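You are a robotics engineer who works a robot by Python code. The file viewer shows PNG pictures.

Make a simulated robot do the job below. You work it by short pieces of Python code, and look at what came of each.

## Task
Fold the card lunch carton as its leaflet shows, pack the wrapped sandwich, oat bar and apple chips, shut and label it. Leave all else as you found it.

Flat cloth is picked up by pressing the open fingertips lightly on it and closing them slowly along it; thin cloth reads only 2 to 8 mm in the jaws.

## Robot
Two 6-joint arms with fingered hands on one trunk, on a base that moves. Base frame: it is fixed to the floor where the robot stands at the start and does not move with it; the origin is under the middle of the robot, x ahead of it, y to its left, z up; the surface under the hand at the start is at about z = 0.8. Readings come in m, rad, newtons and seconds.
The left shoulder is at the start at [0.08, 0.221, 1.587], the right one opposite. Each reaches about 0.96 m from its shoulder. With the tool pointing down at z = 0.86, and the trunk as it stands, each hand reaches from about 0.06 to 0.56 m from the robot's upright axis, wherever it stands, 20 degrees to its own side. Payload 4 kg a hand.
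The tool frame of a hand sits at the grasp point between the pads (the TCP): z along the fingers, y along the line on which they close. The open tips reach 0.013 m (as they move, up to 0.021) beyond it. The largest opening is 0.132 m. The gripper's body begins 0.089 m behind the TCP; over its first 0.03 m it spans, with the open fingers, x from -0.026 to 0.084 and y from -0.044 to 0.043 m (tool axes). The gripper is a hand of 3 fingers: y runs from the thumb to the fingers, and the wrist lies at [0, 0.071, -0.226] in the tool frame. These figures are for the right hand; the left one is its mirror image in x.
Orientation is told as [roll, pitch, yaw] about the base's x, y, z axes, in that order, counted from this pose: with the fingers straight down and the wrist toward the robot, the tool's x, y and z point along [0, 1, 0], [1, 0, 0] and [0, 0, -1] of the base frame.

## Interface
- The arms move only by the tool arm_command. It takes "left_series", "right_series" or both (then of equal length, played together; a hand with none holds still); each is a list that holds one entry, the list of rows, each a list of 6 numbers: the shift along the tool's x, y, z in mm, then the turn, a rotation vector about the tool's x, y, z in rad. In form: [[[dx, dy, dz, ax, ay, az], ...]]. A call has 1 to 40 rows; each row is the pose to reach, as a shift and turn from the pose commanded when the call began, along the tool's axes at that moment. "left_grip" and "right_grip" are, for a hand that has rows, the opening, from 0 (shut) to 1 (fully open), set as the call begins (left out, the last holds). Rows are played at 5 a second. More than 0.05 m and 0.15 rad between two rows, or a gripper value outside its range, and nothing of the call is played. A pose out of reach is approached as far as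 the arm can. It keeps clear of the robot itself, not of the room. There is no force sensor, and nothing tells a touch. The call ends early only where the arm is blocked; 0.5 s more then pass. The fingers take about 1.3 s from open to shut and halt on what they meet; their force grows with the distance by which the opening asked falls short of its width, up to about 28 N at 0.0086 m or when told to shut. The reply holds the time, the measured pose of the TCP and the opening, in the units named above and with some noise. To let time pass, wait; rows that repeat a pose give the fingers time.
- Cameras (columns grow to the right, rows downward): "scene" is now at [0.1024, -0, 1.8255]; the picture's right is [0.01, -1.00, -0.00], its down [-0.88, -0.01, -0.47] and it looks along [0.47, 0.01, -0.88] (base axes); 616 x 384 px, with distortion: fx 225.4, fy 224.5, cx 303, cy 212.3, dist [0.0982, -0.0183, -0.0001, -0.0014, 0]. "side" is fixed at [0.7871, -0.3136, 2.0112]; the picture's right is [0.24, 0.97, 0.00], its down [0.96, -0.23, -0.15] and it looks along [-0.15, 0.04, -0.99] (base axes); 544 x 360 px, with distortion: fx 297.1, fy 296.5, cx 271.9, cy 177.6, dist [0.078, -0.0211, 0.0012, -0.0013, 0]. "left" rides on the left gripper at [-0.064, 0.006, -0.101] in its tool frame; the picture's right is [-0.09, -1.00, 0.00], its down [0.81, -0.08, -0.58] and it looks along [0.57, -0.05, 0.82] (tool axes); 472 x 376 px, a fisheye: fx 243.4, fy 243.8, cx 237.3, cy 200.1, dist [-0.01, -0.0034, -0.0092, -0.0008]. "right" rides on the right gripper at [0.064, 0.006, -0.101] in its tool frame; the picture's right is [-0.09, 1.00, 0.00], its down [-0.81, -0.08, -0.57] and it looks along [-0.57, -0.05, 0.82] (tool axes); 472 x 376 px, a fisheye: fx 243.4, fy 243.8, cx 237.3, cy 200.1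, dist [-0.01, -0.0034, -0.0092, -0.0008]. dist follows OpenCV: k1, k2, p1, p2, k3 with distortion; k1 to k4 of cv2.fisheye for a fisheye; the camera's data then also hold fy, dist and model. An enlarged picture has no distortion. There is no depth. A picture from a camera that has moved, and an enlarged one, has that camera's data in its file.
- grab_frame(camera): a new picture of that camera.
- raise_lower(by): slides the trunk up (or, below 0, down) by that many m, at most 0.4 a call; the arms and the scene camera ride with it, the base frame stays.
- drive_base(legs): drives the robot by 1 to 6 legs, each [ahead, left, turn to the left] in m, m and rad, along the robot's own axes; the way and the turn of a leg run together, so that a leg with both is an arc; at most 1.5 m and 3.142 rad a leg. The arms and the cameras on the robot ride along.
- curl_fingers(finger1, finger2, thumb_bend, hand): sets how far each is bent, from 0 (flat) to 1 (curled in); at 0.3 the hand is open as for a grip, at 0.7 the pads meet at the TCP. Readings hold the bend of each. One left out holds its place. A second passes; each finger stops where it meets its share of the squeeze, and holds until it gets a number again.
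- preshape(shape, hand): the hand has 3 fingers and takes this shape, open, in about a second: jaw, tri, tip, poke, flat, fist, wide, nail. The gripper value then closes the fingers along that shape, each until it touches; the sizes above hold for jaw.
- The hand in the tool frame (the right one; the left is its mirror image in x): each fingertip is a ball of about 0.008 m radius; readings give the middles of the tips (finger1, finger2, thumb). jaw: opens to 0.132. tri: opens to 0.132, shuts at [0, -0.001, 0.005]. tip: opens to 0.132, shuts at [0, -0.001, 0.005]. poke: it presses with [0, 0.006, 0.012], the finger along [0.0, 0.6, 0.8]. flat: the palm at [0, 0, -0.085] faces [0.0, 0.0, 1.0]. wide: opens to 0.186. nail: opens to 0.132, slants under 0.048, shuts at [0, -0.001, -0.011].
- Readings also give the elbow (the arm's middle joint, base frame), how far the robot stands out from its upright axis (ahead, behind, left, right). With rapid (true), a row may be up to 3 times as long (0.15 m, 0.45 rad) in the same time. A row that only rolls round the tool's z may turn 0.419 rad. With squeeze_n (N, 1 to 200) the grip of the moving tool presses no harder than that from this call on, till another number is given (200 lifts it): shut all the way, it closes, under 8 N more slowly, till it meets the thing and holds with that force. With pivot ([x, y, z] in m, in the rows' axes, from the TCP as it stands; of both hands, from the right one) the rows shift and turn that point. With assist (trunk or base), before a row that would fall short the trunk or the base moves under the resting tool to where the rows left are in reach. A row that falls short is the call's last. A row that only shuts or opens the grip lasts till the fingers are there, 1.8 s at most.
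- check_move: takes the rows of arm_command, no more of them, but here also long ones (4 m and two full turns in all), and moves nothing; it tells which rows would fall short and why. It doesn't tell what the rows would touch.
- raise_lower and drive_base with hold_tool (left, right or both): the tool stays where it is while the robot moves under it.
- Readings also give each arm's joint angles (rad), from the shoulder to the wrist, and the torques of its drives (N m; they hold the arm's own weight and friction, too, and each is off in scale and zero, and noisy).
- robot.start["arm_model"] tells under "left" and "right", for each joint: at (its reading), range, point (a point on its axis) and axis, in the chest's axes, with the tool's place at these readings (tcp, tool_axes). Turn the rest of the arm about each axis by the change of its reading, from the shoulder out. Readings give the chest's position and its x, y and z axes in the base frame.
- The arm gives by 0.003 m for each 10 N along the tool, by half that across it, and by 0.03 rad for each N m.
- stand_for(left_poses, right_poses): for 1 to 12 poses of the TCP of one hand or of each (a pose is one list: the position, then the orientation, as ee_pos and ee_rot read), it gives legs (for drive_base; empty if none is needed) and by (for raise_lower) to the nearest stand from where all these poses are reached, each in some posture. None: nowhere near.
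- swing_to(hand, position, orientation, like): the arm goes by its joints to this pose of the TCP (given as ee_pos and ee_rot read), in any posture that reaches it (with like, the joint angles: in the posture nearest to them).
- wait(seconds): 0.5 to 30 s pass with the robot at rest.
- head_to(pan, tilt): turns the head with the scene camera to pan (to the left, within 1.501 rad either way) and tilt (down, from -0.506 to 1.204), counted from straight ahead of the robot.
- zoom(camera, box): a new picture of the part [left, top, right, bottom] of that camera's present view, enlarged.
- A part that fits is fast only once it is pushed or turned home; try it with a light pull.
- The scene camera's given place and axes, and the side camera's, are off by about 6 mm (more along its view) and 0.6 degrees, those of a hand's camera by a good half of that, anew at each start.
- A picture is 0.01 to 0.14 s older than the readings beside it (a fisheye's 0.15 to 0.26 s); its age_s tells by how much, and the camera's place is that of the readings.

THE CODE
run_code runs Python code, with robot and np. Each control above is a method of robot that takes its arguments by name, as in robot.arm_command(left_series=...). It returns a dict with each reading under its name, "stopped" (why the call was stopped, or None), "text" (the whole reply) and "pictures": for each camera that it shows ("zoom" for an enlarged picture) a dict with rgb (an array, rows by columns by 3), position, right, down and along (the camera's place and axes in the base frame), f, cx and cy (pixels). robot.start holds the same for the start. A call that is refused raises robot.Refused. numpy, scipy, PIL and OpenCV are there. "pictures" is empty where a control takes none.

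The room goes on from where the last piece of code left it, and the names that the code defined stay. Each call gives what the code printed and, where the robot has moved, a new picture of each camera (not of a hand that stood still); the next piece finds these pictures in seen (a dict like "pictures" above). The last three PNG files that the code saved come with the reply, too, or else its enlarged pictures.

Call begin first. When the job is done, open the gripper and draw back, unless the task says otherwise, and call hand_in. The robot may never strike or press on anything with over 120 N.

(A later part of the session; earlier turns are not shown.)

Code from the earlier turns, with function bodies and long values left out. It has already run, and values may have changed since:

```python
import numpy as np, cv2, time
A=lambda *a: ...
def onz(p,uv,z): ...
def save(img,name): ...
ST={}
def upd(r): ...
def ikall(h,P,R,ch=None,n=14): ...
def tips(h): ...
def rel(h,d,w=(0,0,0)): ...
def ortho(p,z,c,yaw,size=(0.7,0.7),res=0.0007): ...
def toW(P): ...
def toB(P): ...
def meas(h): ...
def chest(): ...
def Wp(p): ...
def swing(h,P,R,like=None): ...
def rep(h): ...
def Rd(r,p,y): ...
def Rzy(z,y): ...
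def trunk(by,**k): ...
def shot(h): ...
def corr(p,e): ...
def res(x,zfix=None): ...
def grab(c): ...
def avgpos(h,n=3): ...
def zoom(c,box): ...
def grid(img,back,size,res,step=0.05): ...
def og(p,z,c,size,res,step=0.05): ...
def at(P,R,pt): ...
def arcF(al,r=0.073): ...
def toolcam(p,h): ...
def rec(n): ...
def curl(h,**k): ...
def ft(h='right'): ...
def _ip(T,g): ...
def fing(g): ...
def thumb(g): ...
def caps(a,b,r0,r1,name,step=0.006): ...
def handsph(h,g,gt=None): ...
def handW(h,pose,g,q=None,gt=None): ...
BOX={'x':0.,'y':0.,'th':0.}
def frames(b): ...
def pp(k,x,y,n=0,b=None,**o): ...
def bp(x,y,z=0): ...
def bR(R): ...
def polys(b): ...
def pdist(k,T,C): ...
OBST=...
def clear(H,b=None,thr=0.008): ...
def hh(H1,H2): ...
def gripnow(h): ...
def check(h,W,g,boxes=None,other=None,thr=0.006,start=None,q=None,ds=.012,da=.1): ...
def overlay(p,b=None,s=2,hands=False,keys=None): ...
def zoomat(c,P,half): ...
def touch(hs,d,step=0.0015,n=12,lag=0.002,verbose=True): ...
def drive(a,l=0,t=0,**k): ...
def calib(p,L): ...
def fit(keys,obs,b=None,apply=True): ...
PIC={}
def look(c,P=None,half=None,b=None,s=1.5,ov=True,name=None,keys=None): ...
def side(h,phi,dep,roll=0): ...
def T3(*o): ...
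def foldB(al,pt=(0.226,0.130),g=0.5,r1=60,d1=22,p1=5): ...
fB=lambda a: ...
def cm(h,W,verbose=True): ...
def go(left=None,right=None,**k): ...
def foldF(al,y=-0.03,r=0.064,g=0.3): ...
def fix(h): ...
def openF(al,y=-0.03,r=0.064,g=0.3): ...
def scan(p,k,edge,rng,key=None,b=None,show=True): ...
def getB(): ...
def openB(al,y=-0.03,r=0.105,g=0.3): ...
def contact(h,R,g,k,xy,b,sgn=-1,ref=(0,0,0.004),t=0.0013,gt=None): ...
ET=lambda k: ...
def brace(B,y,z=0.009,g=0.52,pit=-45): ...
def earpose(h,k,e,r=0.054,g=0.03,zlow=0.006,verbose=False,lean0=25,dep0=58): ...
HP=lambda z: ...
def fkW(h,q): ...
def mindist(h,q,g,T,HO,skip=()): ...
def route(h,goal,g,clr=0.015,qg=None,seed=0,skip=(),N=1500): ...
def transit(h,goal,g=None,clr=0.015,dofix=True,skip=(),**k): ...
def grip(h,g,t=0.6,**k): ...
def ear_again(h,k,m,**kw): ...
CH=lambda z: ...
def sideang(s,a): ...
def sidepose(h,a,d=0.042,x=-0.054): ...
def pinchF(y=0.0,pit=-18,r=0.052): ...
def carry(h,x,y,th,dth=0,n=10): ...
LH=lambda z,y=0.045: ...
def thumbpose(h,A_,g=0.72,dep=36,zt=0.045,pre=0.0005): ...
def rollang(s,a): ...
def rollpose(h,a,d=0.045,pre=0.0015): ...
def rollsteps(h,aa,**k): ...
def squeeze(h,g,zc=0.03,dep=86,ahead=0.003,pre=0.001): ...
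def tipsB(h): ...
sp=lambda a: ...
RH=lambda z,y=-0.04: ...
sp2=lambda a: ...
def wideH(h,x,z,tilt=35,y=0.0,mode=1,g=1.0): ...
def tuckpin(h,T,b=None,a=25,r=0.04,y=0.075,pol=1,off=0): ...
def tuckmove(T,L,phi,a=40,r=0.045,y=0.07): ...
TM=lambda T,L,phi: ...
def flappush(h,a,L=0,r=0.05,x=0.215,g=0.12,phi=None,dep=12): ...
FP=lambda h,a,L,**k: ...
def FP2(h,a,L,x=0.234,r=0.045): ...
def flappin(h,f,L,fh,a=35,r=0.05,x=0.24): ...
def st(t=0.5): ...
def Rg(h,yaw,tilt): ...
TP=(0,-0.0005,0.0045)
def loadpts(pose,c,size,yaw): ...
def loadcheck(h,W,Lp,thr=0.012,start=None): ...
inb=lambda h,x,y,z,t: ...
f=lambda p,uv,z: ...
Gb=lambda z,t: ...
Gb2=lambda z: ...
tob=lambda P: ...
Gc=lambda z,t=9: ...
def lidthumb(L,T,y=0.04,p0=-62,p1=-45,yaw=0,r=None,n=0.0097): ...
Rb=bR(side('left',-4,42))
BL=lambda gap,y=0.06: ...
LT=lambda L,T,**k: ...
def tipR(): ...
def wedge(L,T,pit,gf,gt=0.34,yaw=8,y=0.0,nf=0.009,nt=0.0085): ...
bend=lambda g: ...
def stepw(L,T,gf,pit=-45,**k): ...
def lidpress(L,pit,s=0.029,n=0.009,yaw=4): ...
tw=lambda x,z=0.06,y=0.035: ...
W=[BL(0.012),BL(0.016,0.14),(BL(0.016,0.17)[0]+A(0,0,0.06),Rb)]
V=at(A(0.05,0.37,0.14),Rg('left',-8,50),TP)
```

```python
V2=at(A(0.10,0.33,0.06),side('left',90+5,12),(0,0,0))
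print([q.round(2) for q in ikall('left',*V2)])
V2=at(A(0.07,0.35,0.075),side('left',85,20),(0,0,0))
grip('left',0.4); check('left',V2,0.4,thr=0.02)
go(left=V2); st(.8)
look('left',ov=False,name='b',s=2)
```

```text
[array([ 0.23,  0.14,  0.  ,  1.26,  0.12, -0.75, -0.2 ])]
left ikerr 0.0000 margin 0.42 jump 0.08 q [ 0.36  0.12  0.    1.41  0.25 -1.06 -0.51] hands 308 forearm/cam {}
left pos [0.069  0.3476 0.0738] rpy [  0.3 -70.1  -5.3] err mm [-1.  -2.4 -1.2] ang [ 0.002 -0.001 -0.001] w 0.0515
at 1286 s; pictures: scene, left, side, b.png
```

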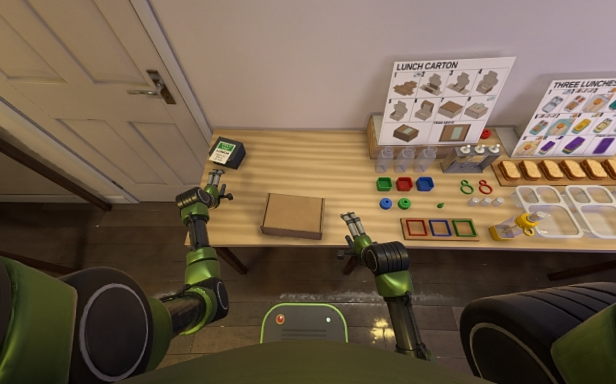

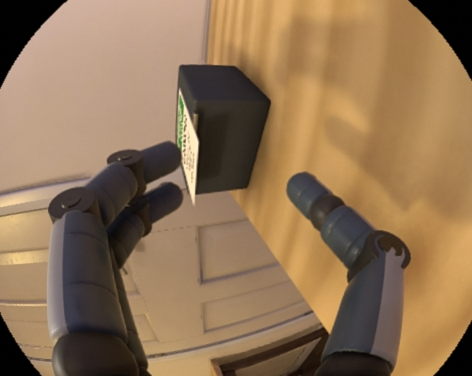

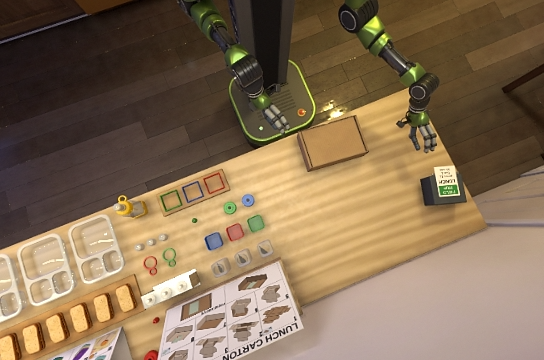

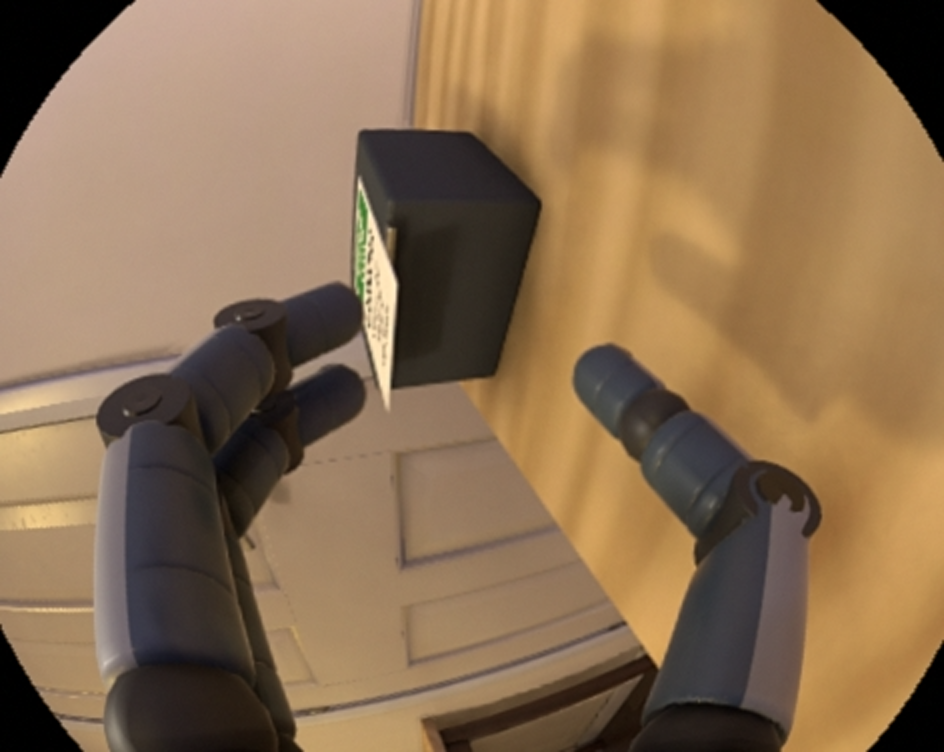

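```python
a,b,s=PIC['a'],PIC['b'],PIC['s1']
nr=T3((a,2,(488,196)),(b,2,(398,285))); nl=T3((a,2,(333,168)),(b,2,(389,409))); fr_=T3((a,2,(528,64)),(b,2,(360,178)))
print('with side'); T3((a,2,(488,196)),(b,2,(398,285)),(s,1.5,(239,155))); T3((a,2,(333,168)),(b,2,(389,409)),(s,1.5,(427,140))); T3((a,2,(405,44)),(s,1.5,(479,421)))
print('bar end'); T3((a,2,(521,165)),(b,2,(392,228)))
zl=(nr[2]+nl[2]+fr_[2])/3
LC=onz(a,(A([(488,196),(333,168),(405,44),(528,64)])+.5)/2-.5,zl); print(LC,[round(float(np.linalg.norm(LC[i]-LC[i-1])),4) for i in range(4)])
LS=onz(s,(A([(239,155),(427,140),(479,421),(288,438)])+.5)/1.5-.5,zl); print(LS,[round(float(np.linalg.norm(LS[i]-LS[i-1])),4) for i in range(4)])
for Q in(LC,LS):
    d=(Q[2]+Q[3]-Q[0]-Q[1])/2; print(Q.mean(0),np.degrees(np.arctan2(d[1],d[0])))
print(onz(s,(A([(220,218),(466,198),(205,241),(490,219)])+.5)/1.5-.5,zl-0.001))
look('left',A(0.17,0.38,0.07),50,ov=False,name='l1')
```

```text
[0.1541 0.3493 0.0735] [0.0001, 0.0001]
[0.1787 0.4222 0.0728] [0.0011, 0.0011]
[0.2627 0.3152 0.0741] [0.0, 0.0]
with side
[0.1532 0.3496 0.0743] [0.0002, 0.001, 0.001]
[0.1771 0.4221 0.0739] [0.0007, 0.0019, 0.0013]
[0.2845 0.3886 0.0748] [0.0, 0.0]
bar end
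[0.1761 0.3305 0.0716] [0.0003, 0.0003]
[[0.154  0.3494 0.0735]
 [0.1772 0.4228 0.0735]
 [0.2865 0.3887 0.0735]
 [0.2636 0.3149 0.0735]] [0.1149, 0.077, 0.1145, 0.0773]
[[0.153  0.3513 0.0735]
 [0.1765 0.4237 0.0735]
 [0.2847 0.3895 0.0735]
 [0.2617 0.3167 0.0735]] [0.1141, 0.0761, 0.1135, 0.0763]
[0.2203 0.369  0.0735] -17.406695507315998
[0.219  0.3703 0.0735] -17.583031874671168
[[0.1729 0.333  0.0725]
 [0.2035 0.4276 0.0725]
 [0.1789 0.3232 0.0725]
 [0.2147 0.4324 0.0725]]
at 1286 s; pictures: l1.png
```

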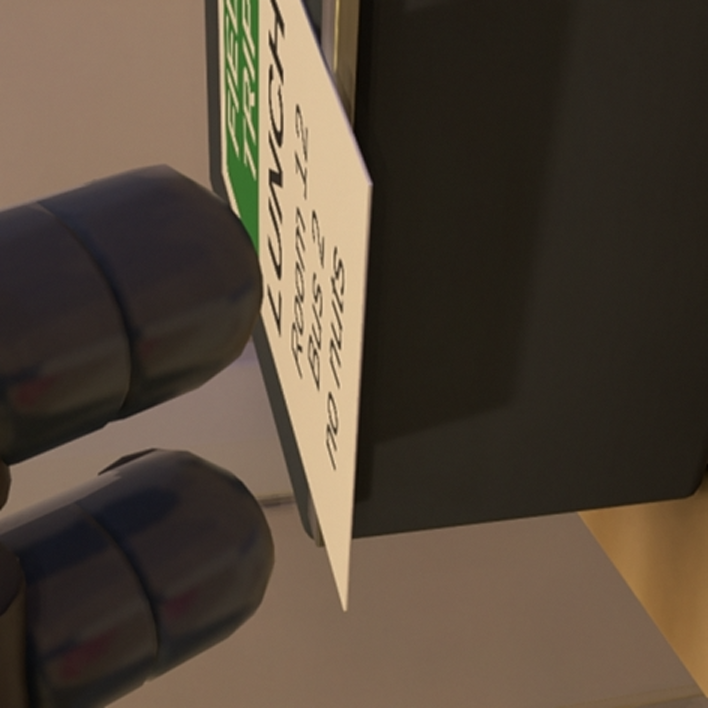

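```python
u=A(np.cos(np.radians(-17.5)),np.sin(np.radians(-17.5)),0); E0=A(0.1653,0.3865,0.0735)
RL_=side('left',90-17.5,6)
PL=lambda d,dz=0:at(E0+d*u+A(0,0,dz),RL_,TP)
OBST['disp']=(A(.20,.29,0),A(.33,.43,.073))
check('left',[PL(-0.03),PL(0.0115)],0.24,thr=0.02)
grip('left',0.24); go(left=PL(-0.03),ds=0.02); fix('left')
go(left=PL(-0.008),ds=0.008); fix('left'); print(tips('left'))
look('left',ov=False,name='l1',s=2); look('side',A(0.18,0.39,0.08),25,ov=False,name='s1')
```

```text
left ikerr 0.0000 margin 0.53 jump 0.13 q [ 0.46  0.58  0.    0.56  0.82 -0.71 -1.27] hands 310 forearm/cam {'tprox-table': '17@0', 'tmid-table': '18@0', 'ttip-disp': '19@1'}
left pos [0.1313 0.3971 0.0731] rpy [ -0.7 -83.9 -16.8] err mm [-1.2  0.2 -1.4] ang [-0.001  0.001 -0.001] w 0.0321
left pos [0.1322 0.3971 0.0745] rpy [ -0.6 -83.8 -16.7] err mm [-0.3  0.2  0. ] ang [-0.     0.003  0.002] w 0.0321
left pos [0.1559 0.3898 0.0751] rpy [ -1.2 -83.9 -16.4] err mm [ 2.5 -0.4  0.6] ang [-0.002  0.003 -0.001] w 0.0321
left pos [0.1523 0.3895 0.0747] rpy [  0.2 -84.3 -17.7] err mm [-1.1 -0.7  0.2] ang [-0.001 -0.006  0.   ] w 0.0321
[[0.1554 0.3754 0.098 ]
 [0.1632 0.3985 0.0973]
 [0.1542 0.3892 0.0505]]
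at 1294 s; pictures: scene, left, side, l1.png, s1.png
```

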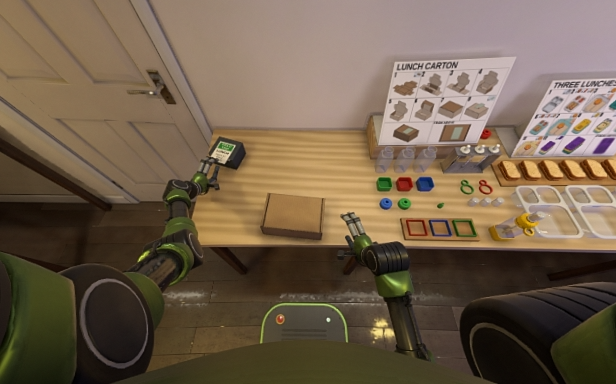

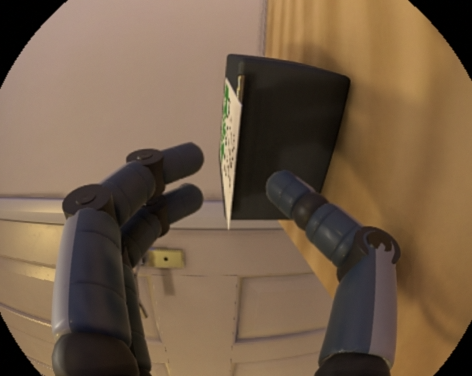

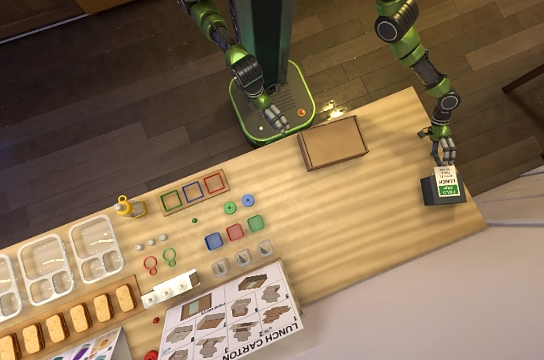

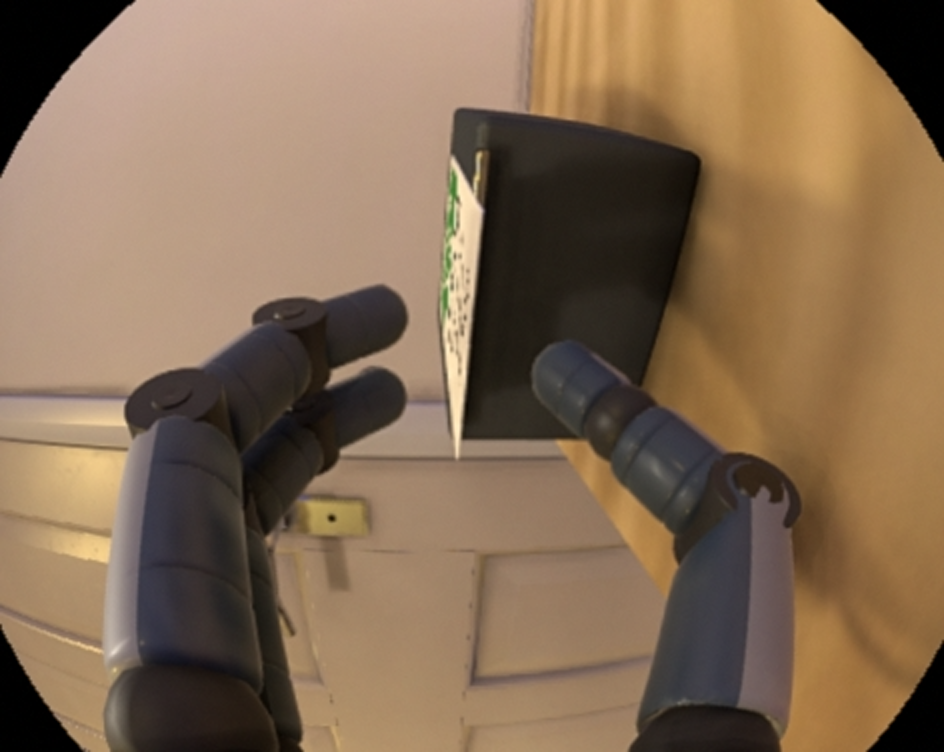

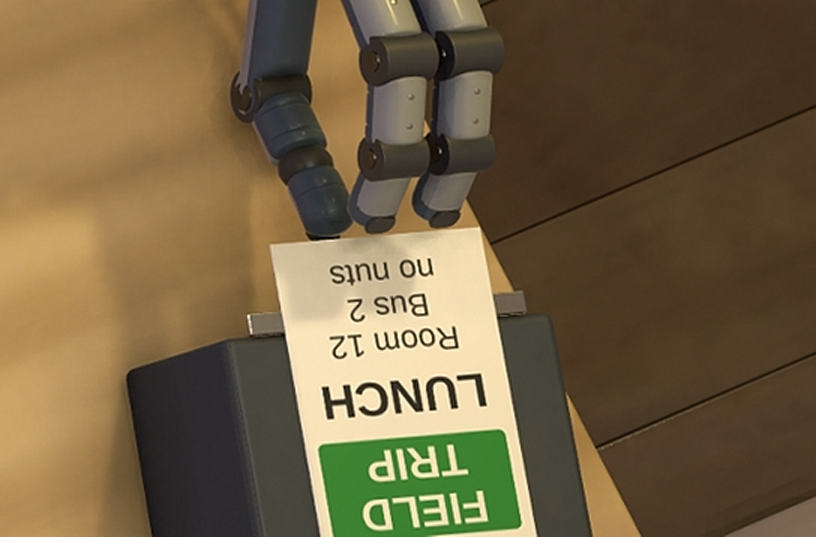

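```python
print(T3((PIC['l1'],2,(483,210)),(PIC['a'],2,(488,196))),T3((PIC['l1'],2,(457,460)),(PIC['a'],2,(333,168))))
go(left=PL(0.0115),ds=0.004); fix('left')
grip('left',0.08,0.5); grip('left',0.0,1.0,squeeze_n=15); rep('left'); print(ST['left_fingertips'])
GL=meas('left'); look('left',ov=False,name='l0')
go(left=rel('left',A(0,0,0.012)-0.003*u),ds=0.002); st(.5)
look('left',ov=False,name='l1',s=2); look('side',A(0.2,0.39,0.08),28,ov=False,name='s1')
```

```text
[0.1542 0.3493 0.0732] [0.0001, 0.0001]
[0.1772 0.4227 0.0734] [0.0001, 0.0001]
[0.1542 0.3493 0.0732] [0.1772 0.4227 0.0734]
left pos [0.1715 0.3844 0.0731] rpy [  0.1 -84.3 -17.7] err mm [-0.6  0.  -1.4] ang [-0.002 -0.006 -0.002] w 0.0321
left pos [0.1719 0.3846 0.0749] rpy [  0.2 -84.3 -17.7] err mm [-0.1  0.2  0.4] ang [-0.001 -0.006  0.   ] w 0.0321
left pos [0.1719 0.3845 0.075 ] rpy [  0.2 -84.3 -17.8] err mm [-0.2  0.1  0.5] ang [-0.001 -0.006 -0.002] w 0.0
[[-0.0116, 0.0067, 0.0055], [0.0119, 0.0059, 0.005], [-0.0007, -0.0076, 0.0031]]
left pos [0.1672 0.3863 0.0873] rpy [  0.1 -84.2 -17.5] err mm [-2.   1.   0.8] ang [-0.001 -0.003  0.001] w 0.0
at 1303 s; pictures: scene, left, side, l0.png, l1.png, s1.png
```

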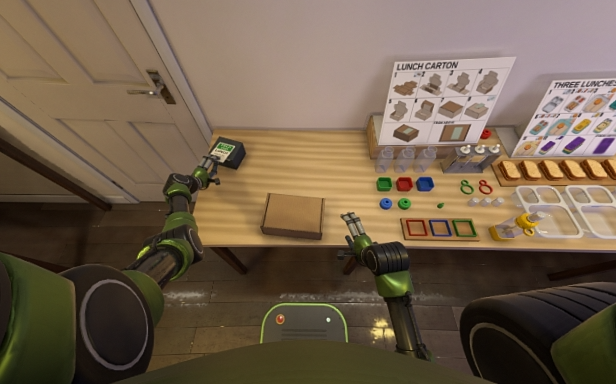

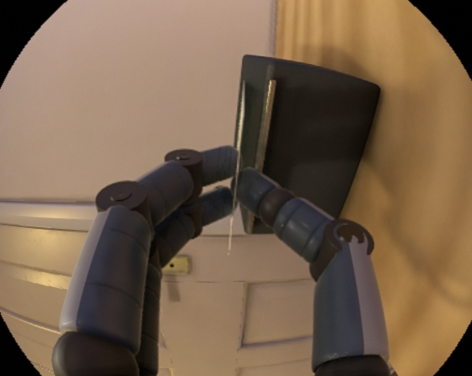

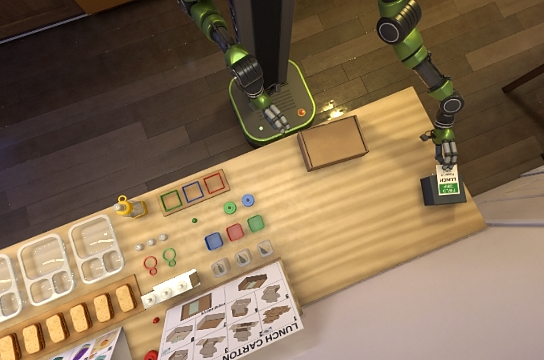

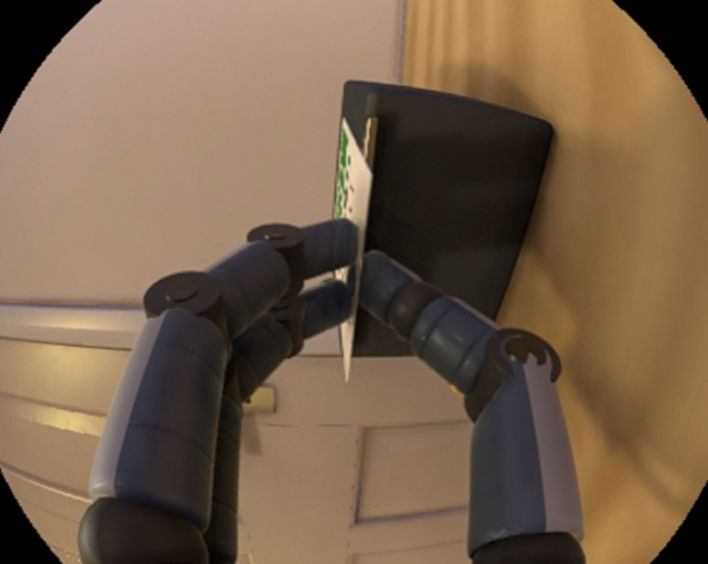

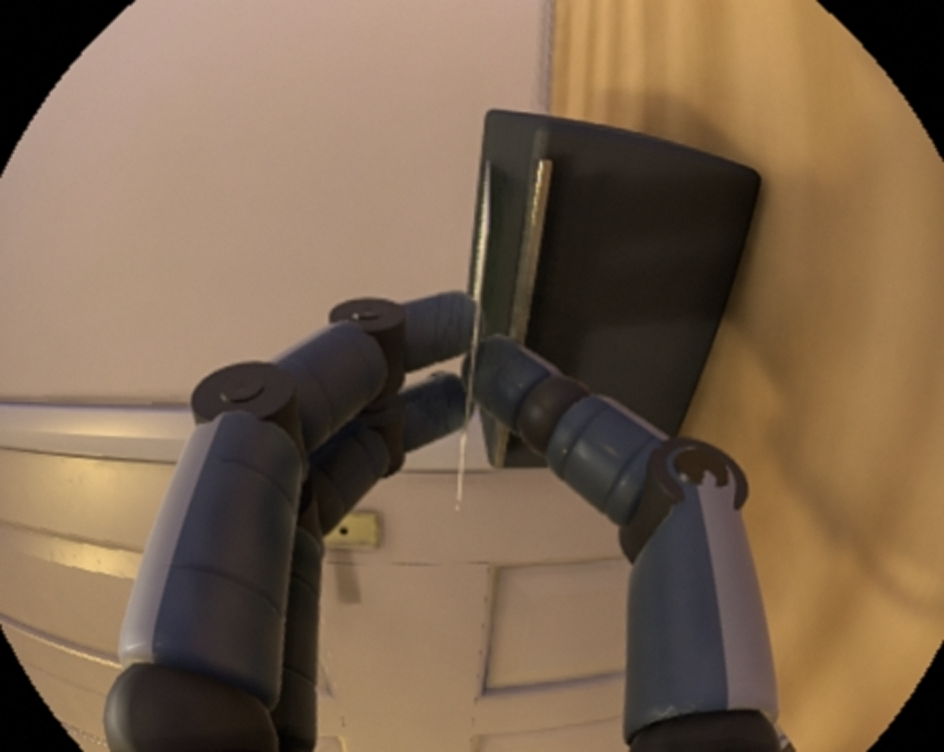

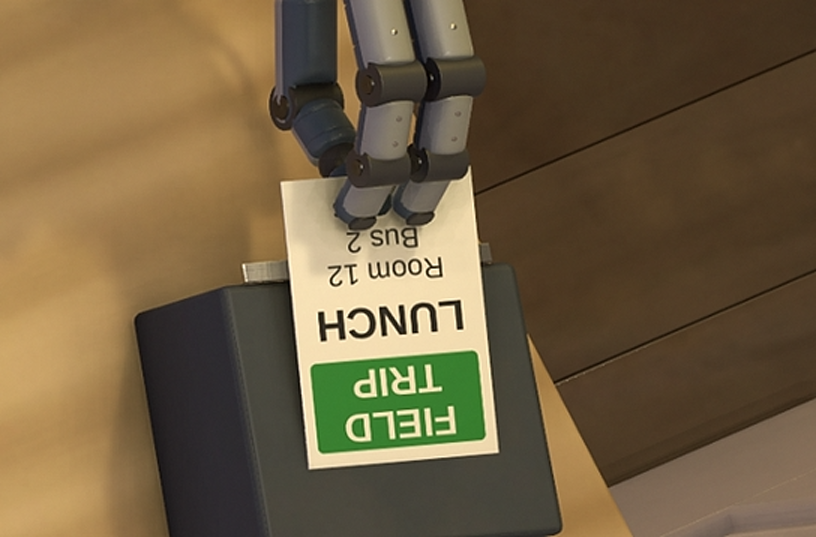

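```python
go(left=rel('left',A(0,0,0.02)-0.006*u),ds=0.003); go(left=rel('left',A(0,0,0.03)-0.02*u),ds=0.006); st(1)
look('left',ov=False,name='l1',s=2); look('side',A(0.19,0.39,0.11),28,ov=False,name='s1'); look('scene',A(0.19,0.39,0.12),22,ov=False,name='s2')
```

```text
left pos [0.1618 0.387  0.1071] rpy [  0.5 -84.3 -17.9] err mm [-1.7 -0.1  0.6] ang [-0.001 -0.005  0.001] w 0.0
left pos [0.1434 0.3939 0.1364] rpy [ -0.  -84.2 -17.4] err mm [-1.   0.8 -0.1] ang [-0.001 -0.004  0.002] w 0.0
at 1308 s; pictures: scene, left, side, l1.png, s1.png, s2.png
```

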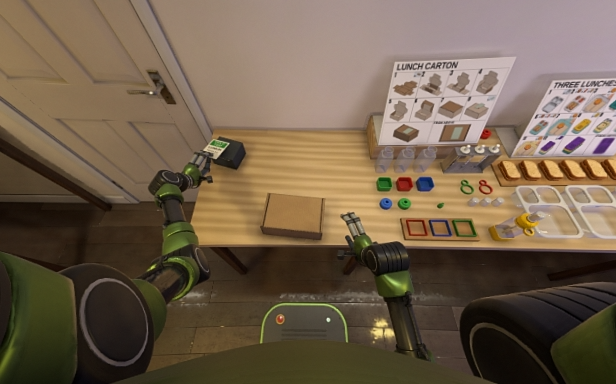

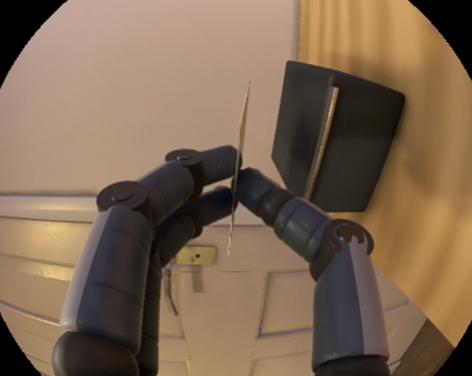

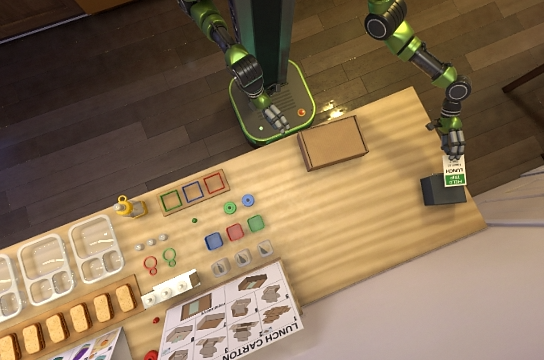

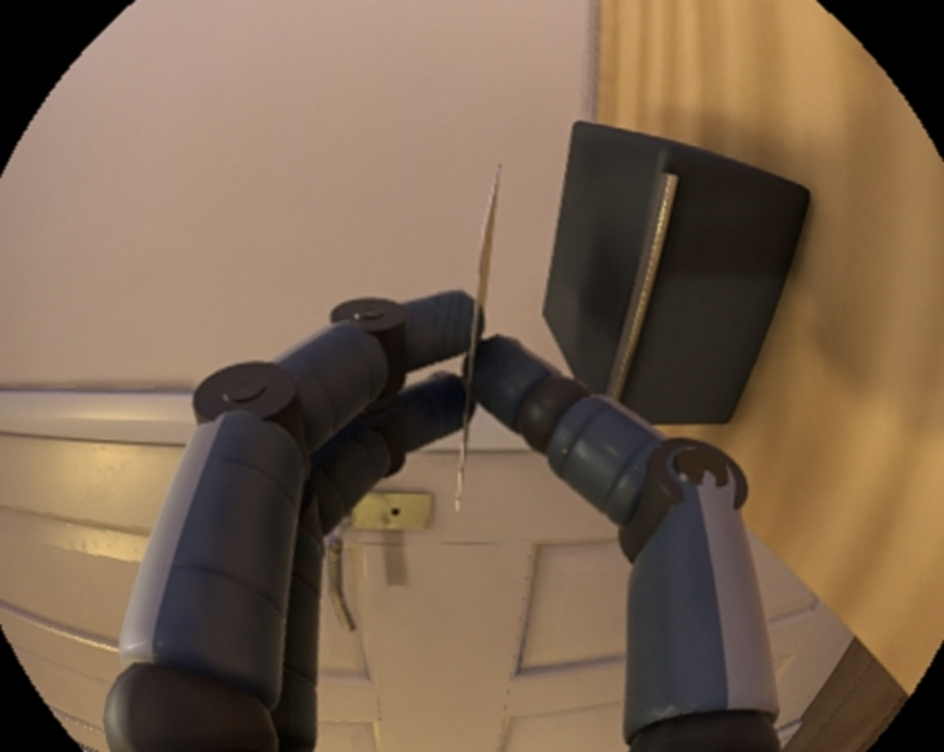

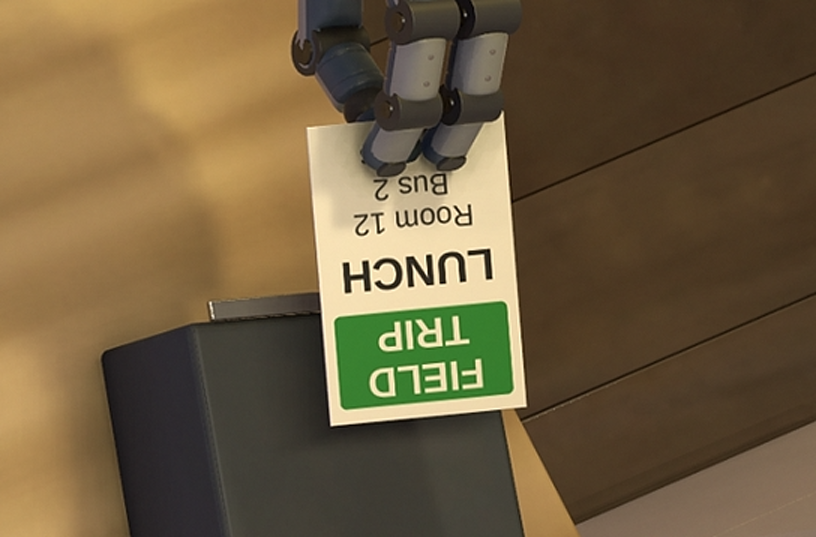

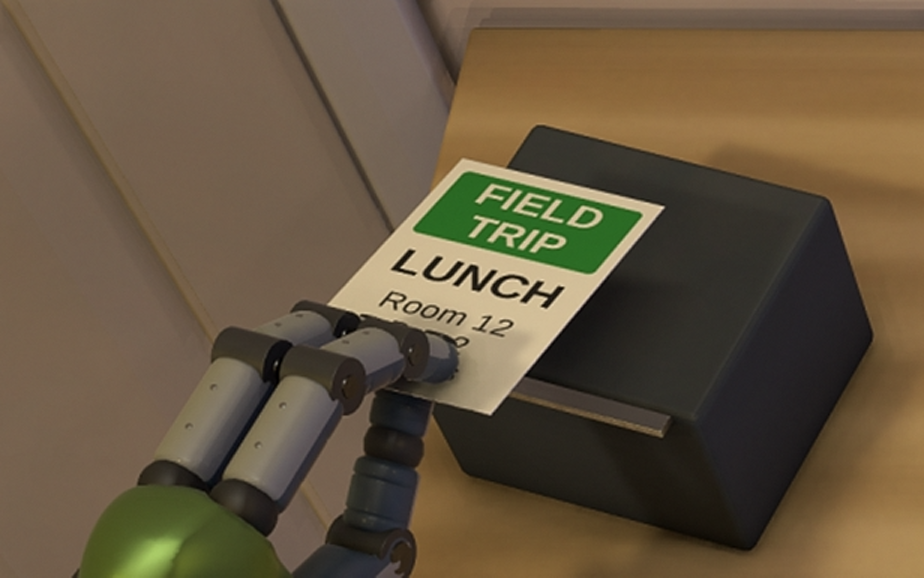

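```python
W=[at(A(0.02,0.33,0.15),side('left',78,8),TP),at(A(-0.10,0.24,0.17),side('left',82,15),TP)]
check('left',W,0.0,thr=0.03); go(left=W,ds=0.02,da=0.06)
grip('right',0.12)
VRr=at(bp(0.03,-0.06,0.17),bR(side('right',10,50)),(0,0,0))
transit('right',VRr,0.12,clr=0.03)
look('right',name='r1',s=2,keys=['base','F','B','L','or','ol']); look('side',bp(0,0.05,0.08),45,name='s1',keys=['base','F','B','L','or','ol'])
```

```text
left ikerr 0.0000 margin 0.40 jump 0.07 q [ 0.24 -0.44  0.    2.16  0.23 -1.16 -0.4 ] hands 266 cam/cam {}
left pos [-0.1061  0.2367  0.1711] rpy [  0.3 -75.2  -8.1] err mm [-1.9 -3.9 -0.5] ang [ 0.001 -0.003  0.004] w 0.0
right pos [-0.0641 -0.0215  0.1712] rpy [ -0.1 -40.3  72.9] err mm [1.2 0.8 1.2] ang [ 0.004 -0.002  0.002] w 0.0161
  q [-0.27  0.2   0.    1.81  0.   -2.   -1.01] 28 rows
at 1323 s; pictures: scene, right, left, side, r1.png, s1.png
```

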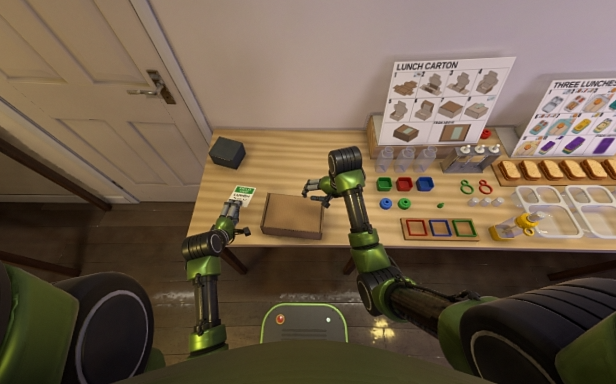

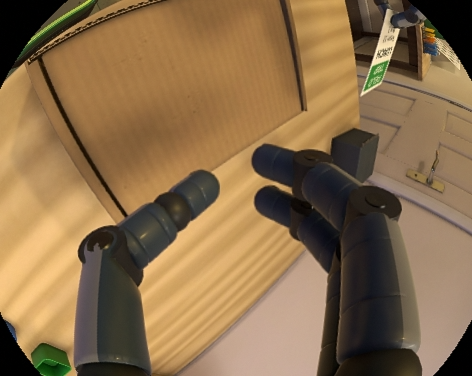

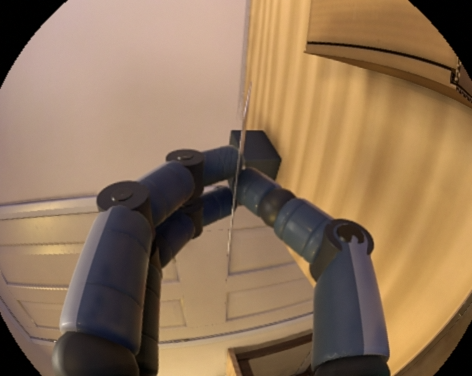

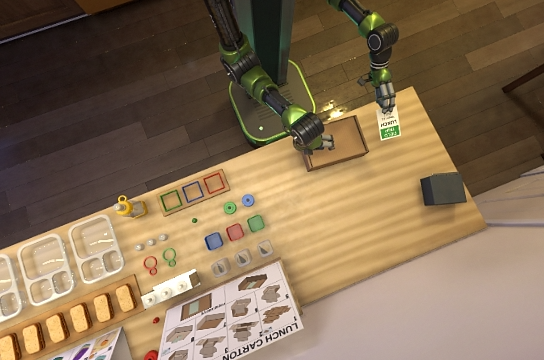

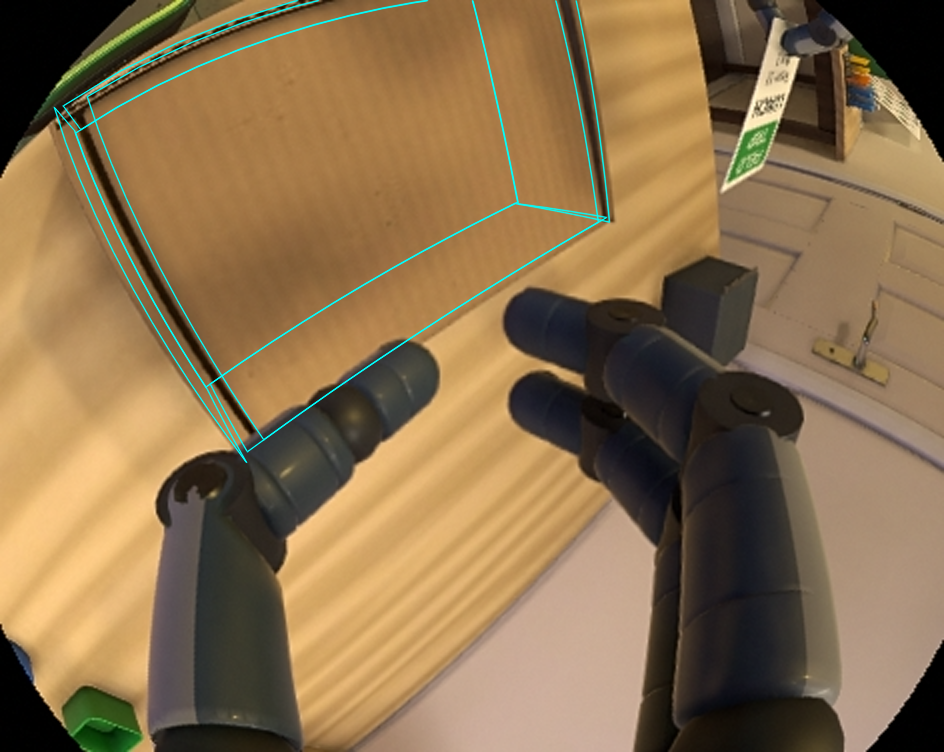

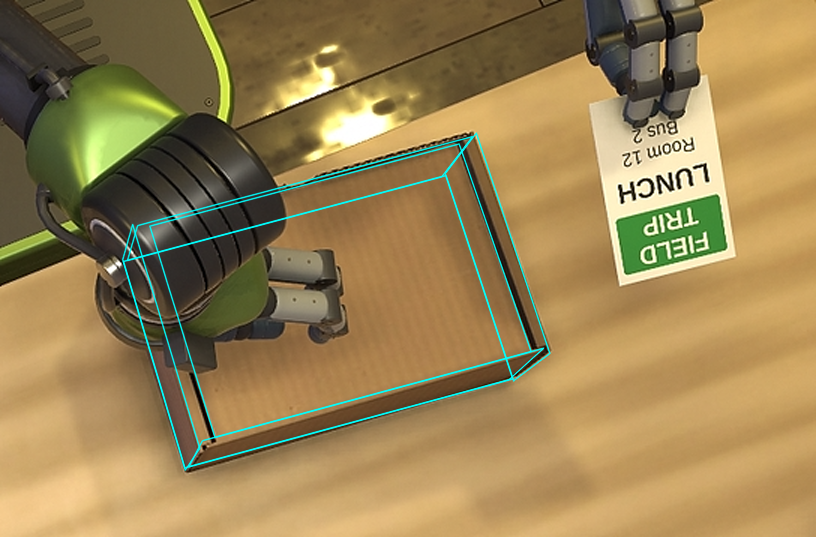

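```python
r,s=PIC['r1'],PIC['s1']
fr_=T3((r,2,(720,192)),(s,1.5,(619,286))); fl_=T3((r,2,(752,170)),(s,1.5,(735,256))); nr=T3((r,2,(777,20)),(s,1.5,(590,103)))
P,R=meas('left'); LT_=(A([nr,fr_,fl_])-P)@R; print(LT_.round(4), np.linalg.norm(fr_-nr), np.linalg.norm(fr_-fl_))
def orthoB(p,z,size=(0.30,0.22),res=0.0003,c=(0,0)):
    img,back=ortho(p,z,bp(c[0],c[1],0),np.radians(BOX['th']),size,res); img=img.copy()
    return img,(lambda px:tob(back(px))),(lambda x,y:(int(round(size[0]/res/2-(y-c[1])/res)),int(round(size[1]/res/2-(x-c[0])/res))))
def showB(p,name,z=0.080):
    img,bk_,px=orthoB(p,z)
    for y in(-.1205,.1205,0): cv2.line(img,px(-.09,y),px(.09,y),(0,255,255),1)
    for x in(-.078,.078,0): cv2.line(img,px(x,-.13),px(x,.13),(0,255,255),1)
    cv2.rectangle(img,px(-.057,-.0205-.038),px(.057,-.0205+.038),(255,0,0),1)
    save(img,name); return bk_
showB(r,'o1.png'); showB(s,'o2.png')
```

```text
[-0.0116  0.1841  0.1395] [0.0005, 0.0005]
[0.0008 0.26   0.1342] [0.0025, 0.0025]
[-0.1163  0.1996  0.1786] [0.0006, 0.0006]
[[-0.0399  0.0058 -0.0085]
 [-0.0414 -0.0051  0.1038]
 [ 0.0354 -0.0097  0.1072]] 0.11285402139734799 0.07703144966595027
at 1323 s; pictures: o1.png, o2.png
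```

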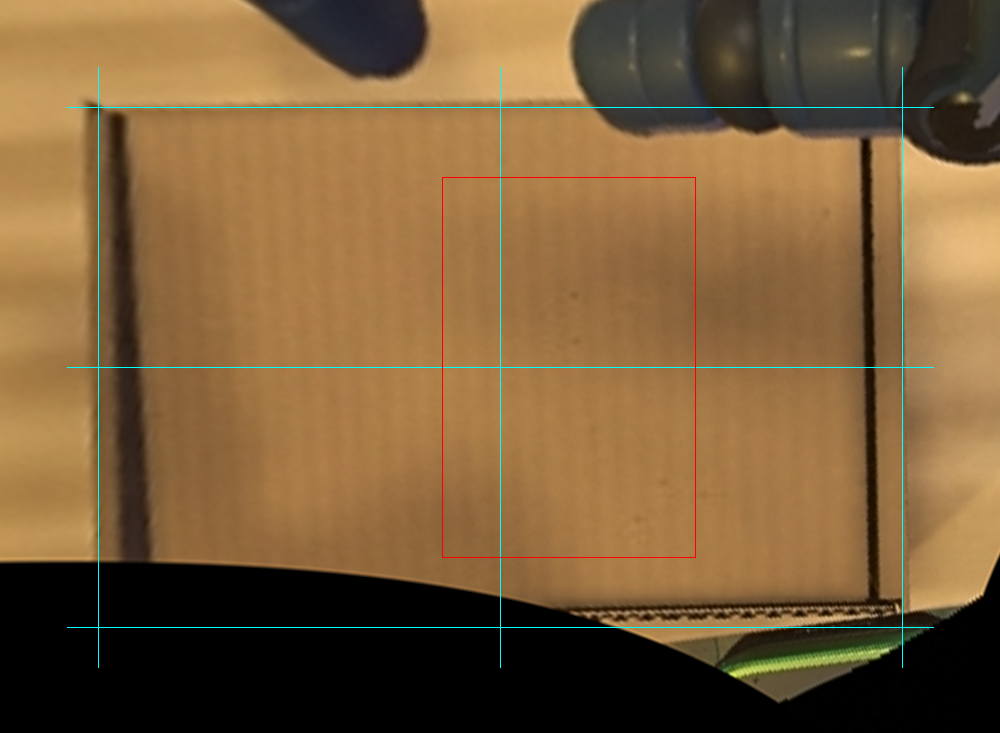

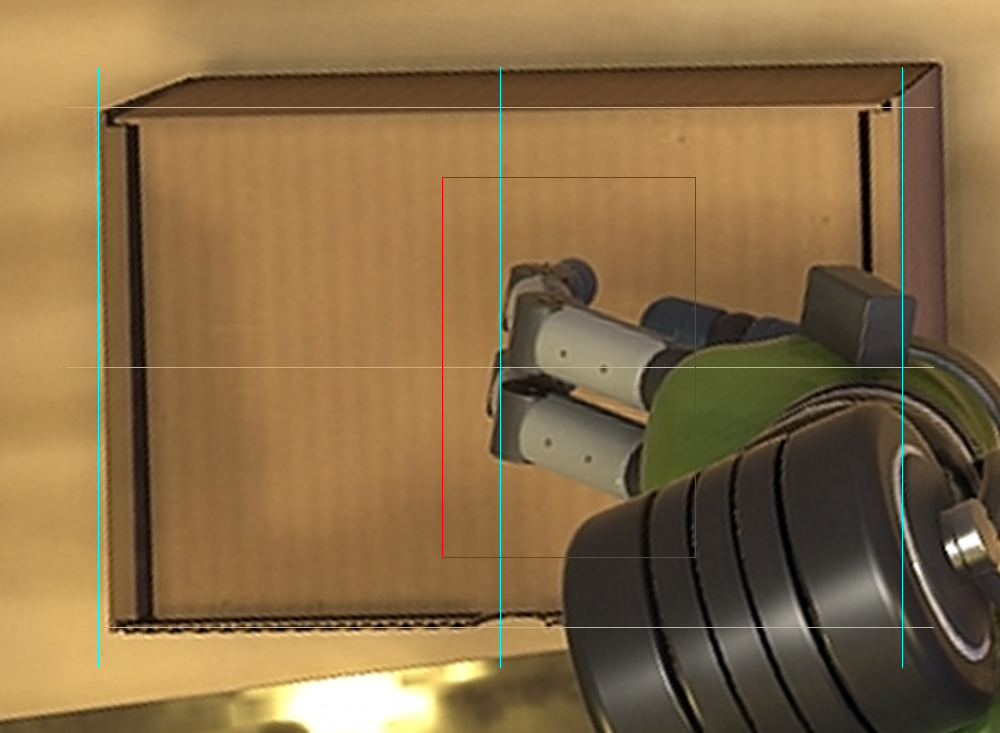

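```python
BOX.update(x=-0.0860,y=0.0403,th=-6.15,B=91.5,L=90)
go(right=at(bp(0.06,-0.15,0.13),bR(side('right',5,35)),(0,0,0)))
FEt=A(-0.003,-0.007,0.1055)
def labelpose(dep,h,dx=0,dy=0,dyaw=0):
    return at(bp(0.056+dx,-0.0205+dy,0.0812+h),bR(side('left',90+dyaw,dep)),FEt)
W=[(labelpose(18,0.05)[0]+A(0,0.1,0),labelpose(18,0.05)[1]),labelpose(20,0.04),labelpose(22,0.008)]
check('left',W,0.0,thr=0.02)
go(left=W[:2],ds=0.02,da=0.06); go(left=W[2],ds=0.006); fix('left'); st(1)
look('right',ov=False,name='r1',s=2); p=look('side',bp(0,0.0,0.08),35,name='s1',ov=False); bkB=showB(p,'o2.png',z=0.0812+0.008)
```

```text
right pos [-0.0432 -0.1142  0.1299] rpy [  0.2 -54.9  78.5] err mm [-0.8  1.1 -0.1] ang [-0.001  0.002 -0.004] w 0.0161
left ikerr 0.0000 margin 0.35 jump 0.07 q [-0.68 -0.3   0.    2.03 -0.27 -1.32  0.6 ] hands 117 ftip/ftip {}
left pos [-0.1291  0.0228  0.1631] rpy [  1.  -70.1  -6.9] err mm [-0.7 -4.5 -0.8] ang [ 0.006 -0.002  0.002] w 0.0
left pos [-0.1275  0.0243  0.1352] rpy [  0.2 -68.   -6.2] err mm [-0.7 -2.8 -0. ] ang [ 0.001 -0.     0.001] w 0.0
left pos [-0.1265  0.0256  0.1359] rpy [  0.3 -68.   -6.2] err mm [ 0.4 -1.5  0.7] ang [ 0.002 -0.     0.004] w 0.0
at 1333 s; pictures: scene, right, left, side, r1.png, s1.png, o2.png
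```

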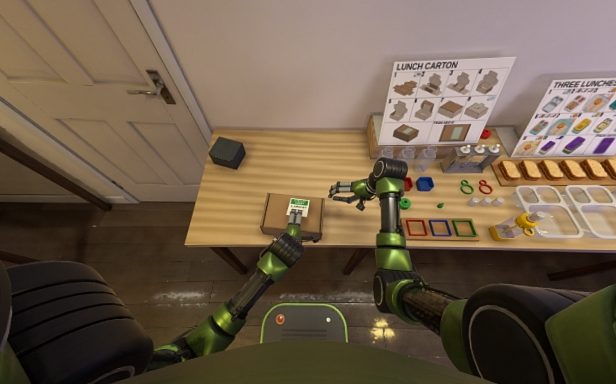

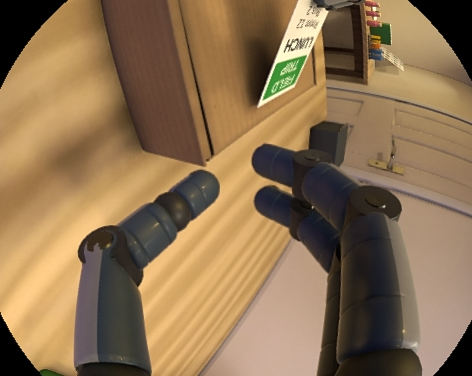

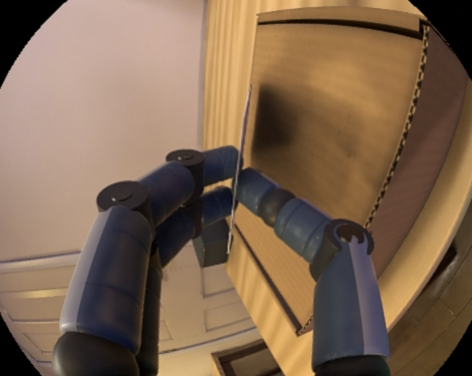

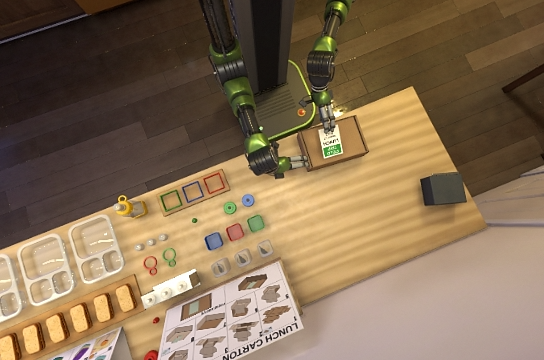

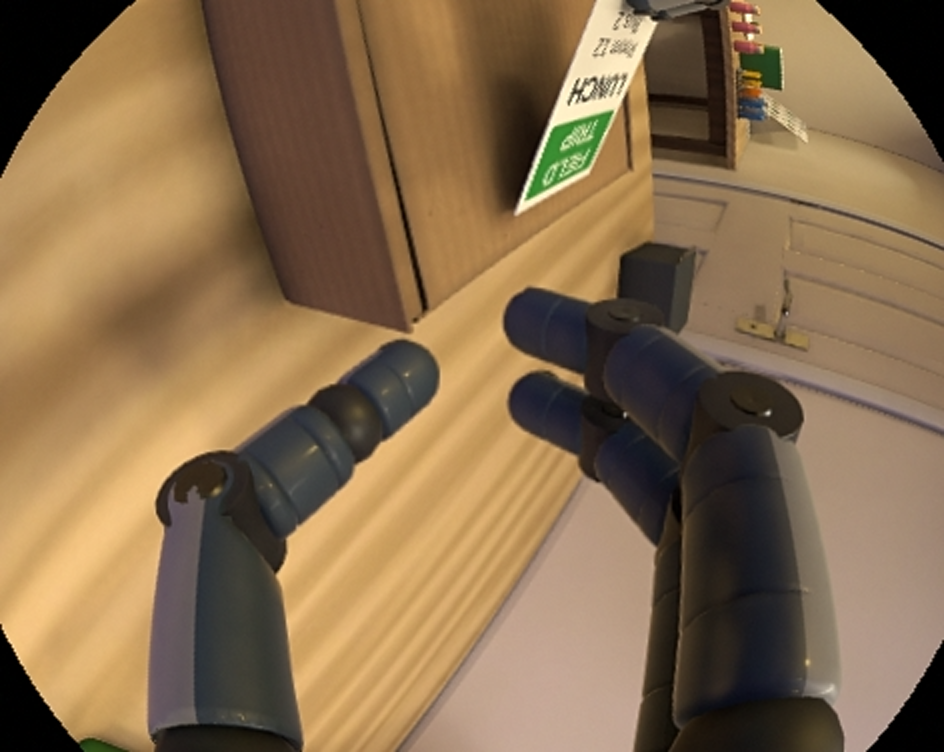

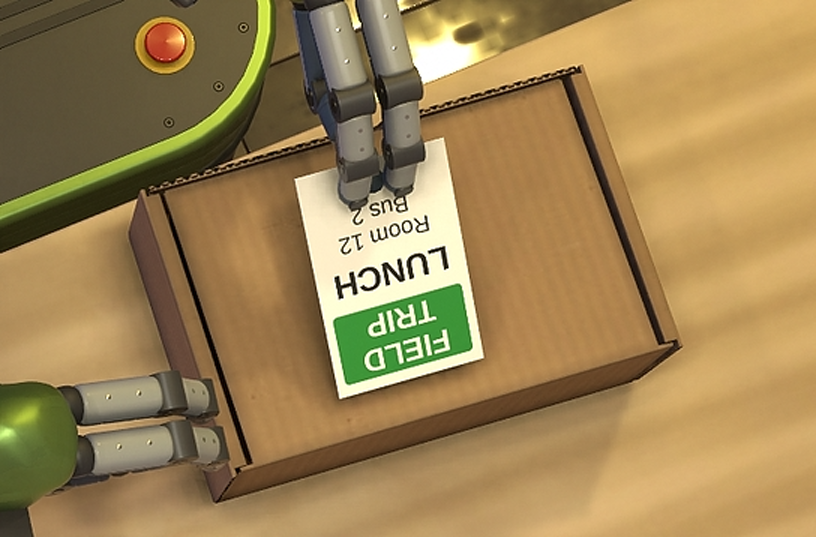

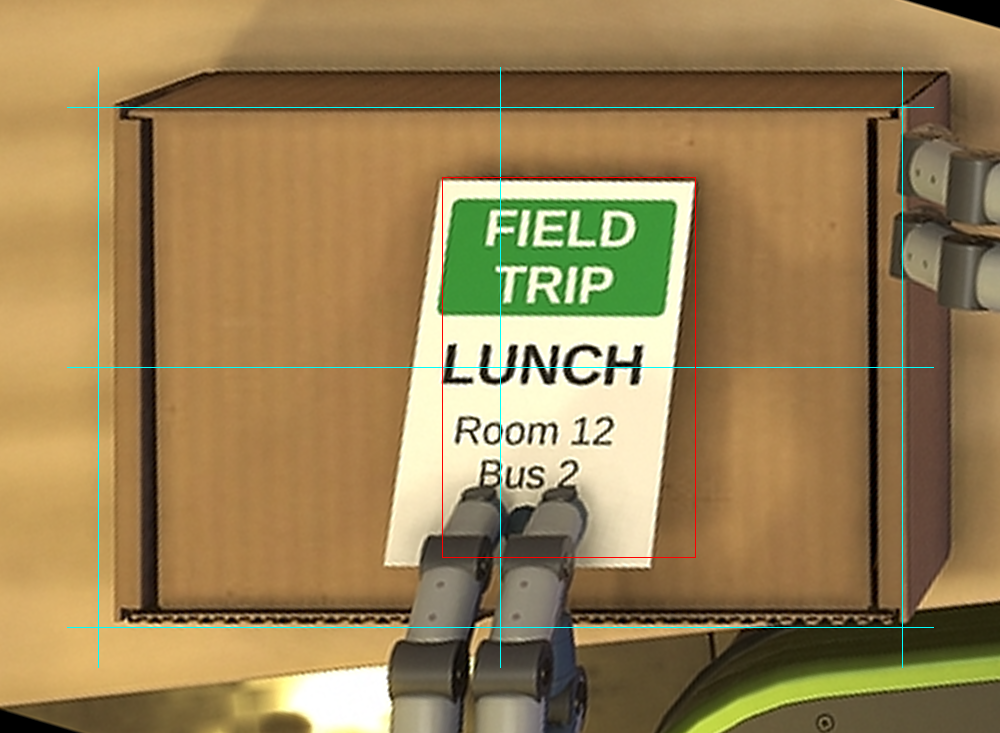

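```python
r,s=PIC['r1'],PIC['s1']
a1=T3((r,2,(514,215)),(s,1.5,(338,399))); a2=T3((r,2,(588,174)),(s,1.5,(484,358))); a3=T3((r,2,(427,312)),(s,1.5,(247,465)))
print(tob(a1),tob(a2),'lid corner',tob(a3))
go(left=labelpose(23,-0.002,dx=0.0005),ds=0.002); st(1); rep('left')
look('right',bp(0.02,-0.03,0.09),70,ov=False,name='r1'); p=look('side',bp(0,0.0,0.08),35,name='s1',ov=False); bkB=showB(p,'o2.png',z=0.0812)
```

```text
[-0.0369 -0.0242  0.0879] [0.0004, 0.0004]
[-0.0278  0.0522  0.0884] [0.0005, 0.0005]
[-0.0243 -0.079   0.0813] [0.0006, 0.0006]
[ 0.0557 -0.0588  0.0879] [0.0566 0.0181 0.0884] lid corner [ 0.0741 -0.112   0.0813]
left pos [-0.1252  0.0271  0.1278] rpy [ -0.1 -67.   -6. ] err mm [0.3 0.1 0.9] ang [-0.001 -0.001  0.001] w 0.0
left pos [-0.1251  0.027   0.1279] rpy [ -0.1 -67.   -6. ] err mm [0.4 0.1 1. ] ang [-0.001 -0.001  0.001] w 0.0
at 1335 s; pictures: scene, left, side, r1.png, s1.png, o2.png
```

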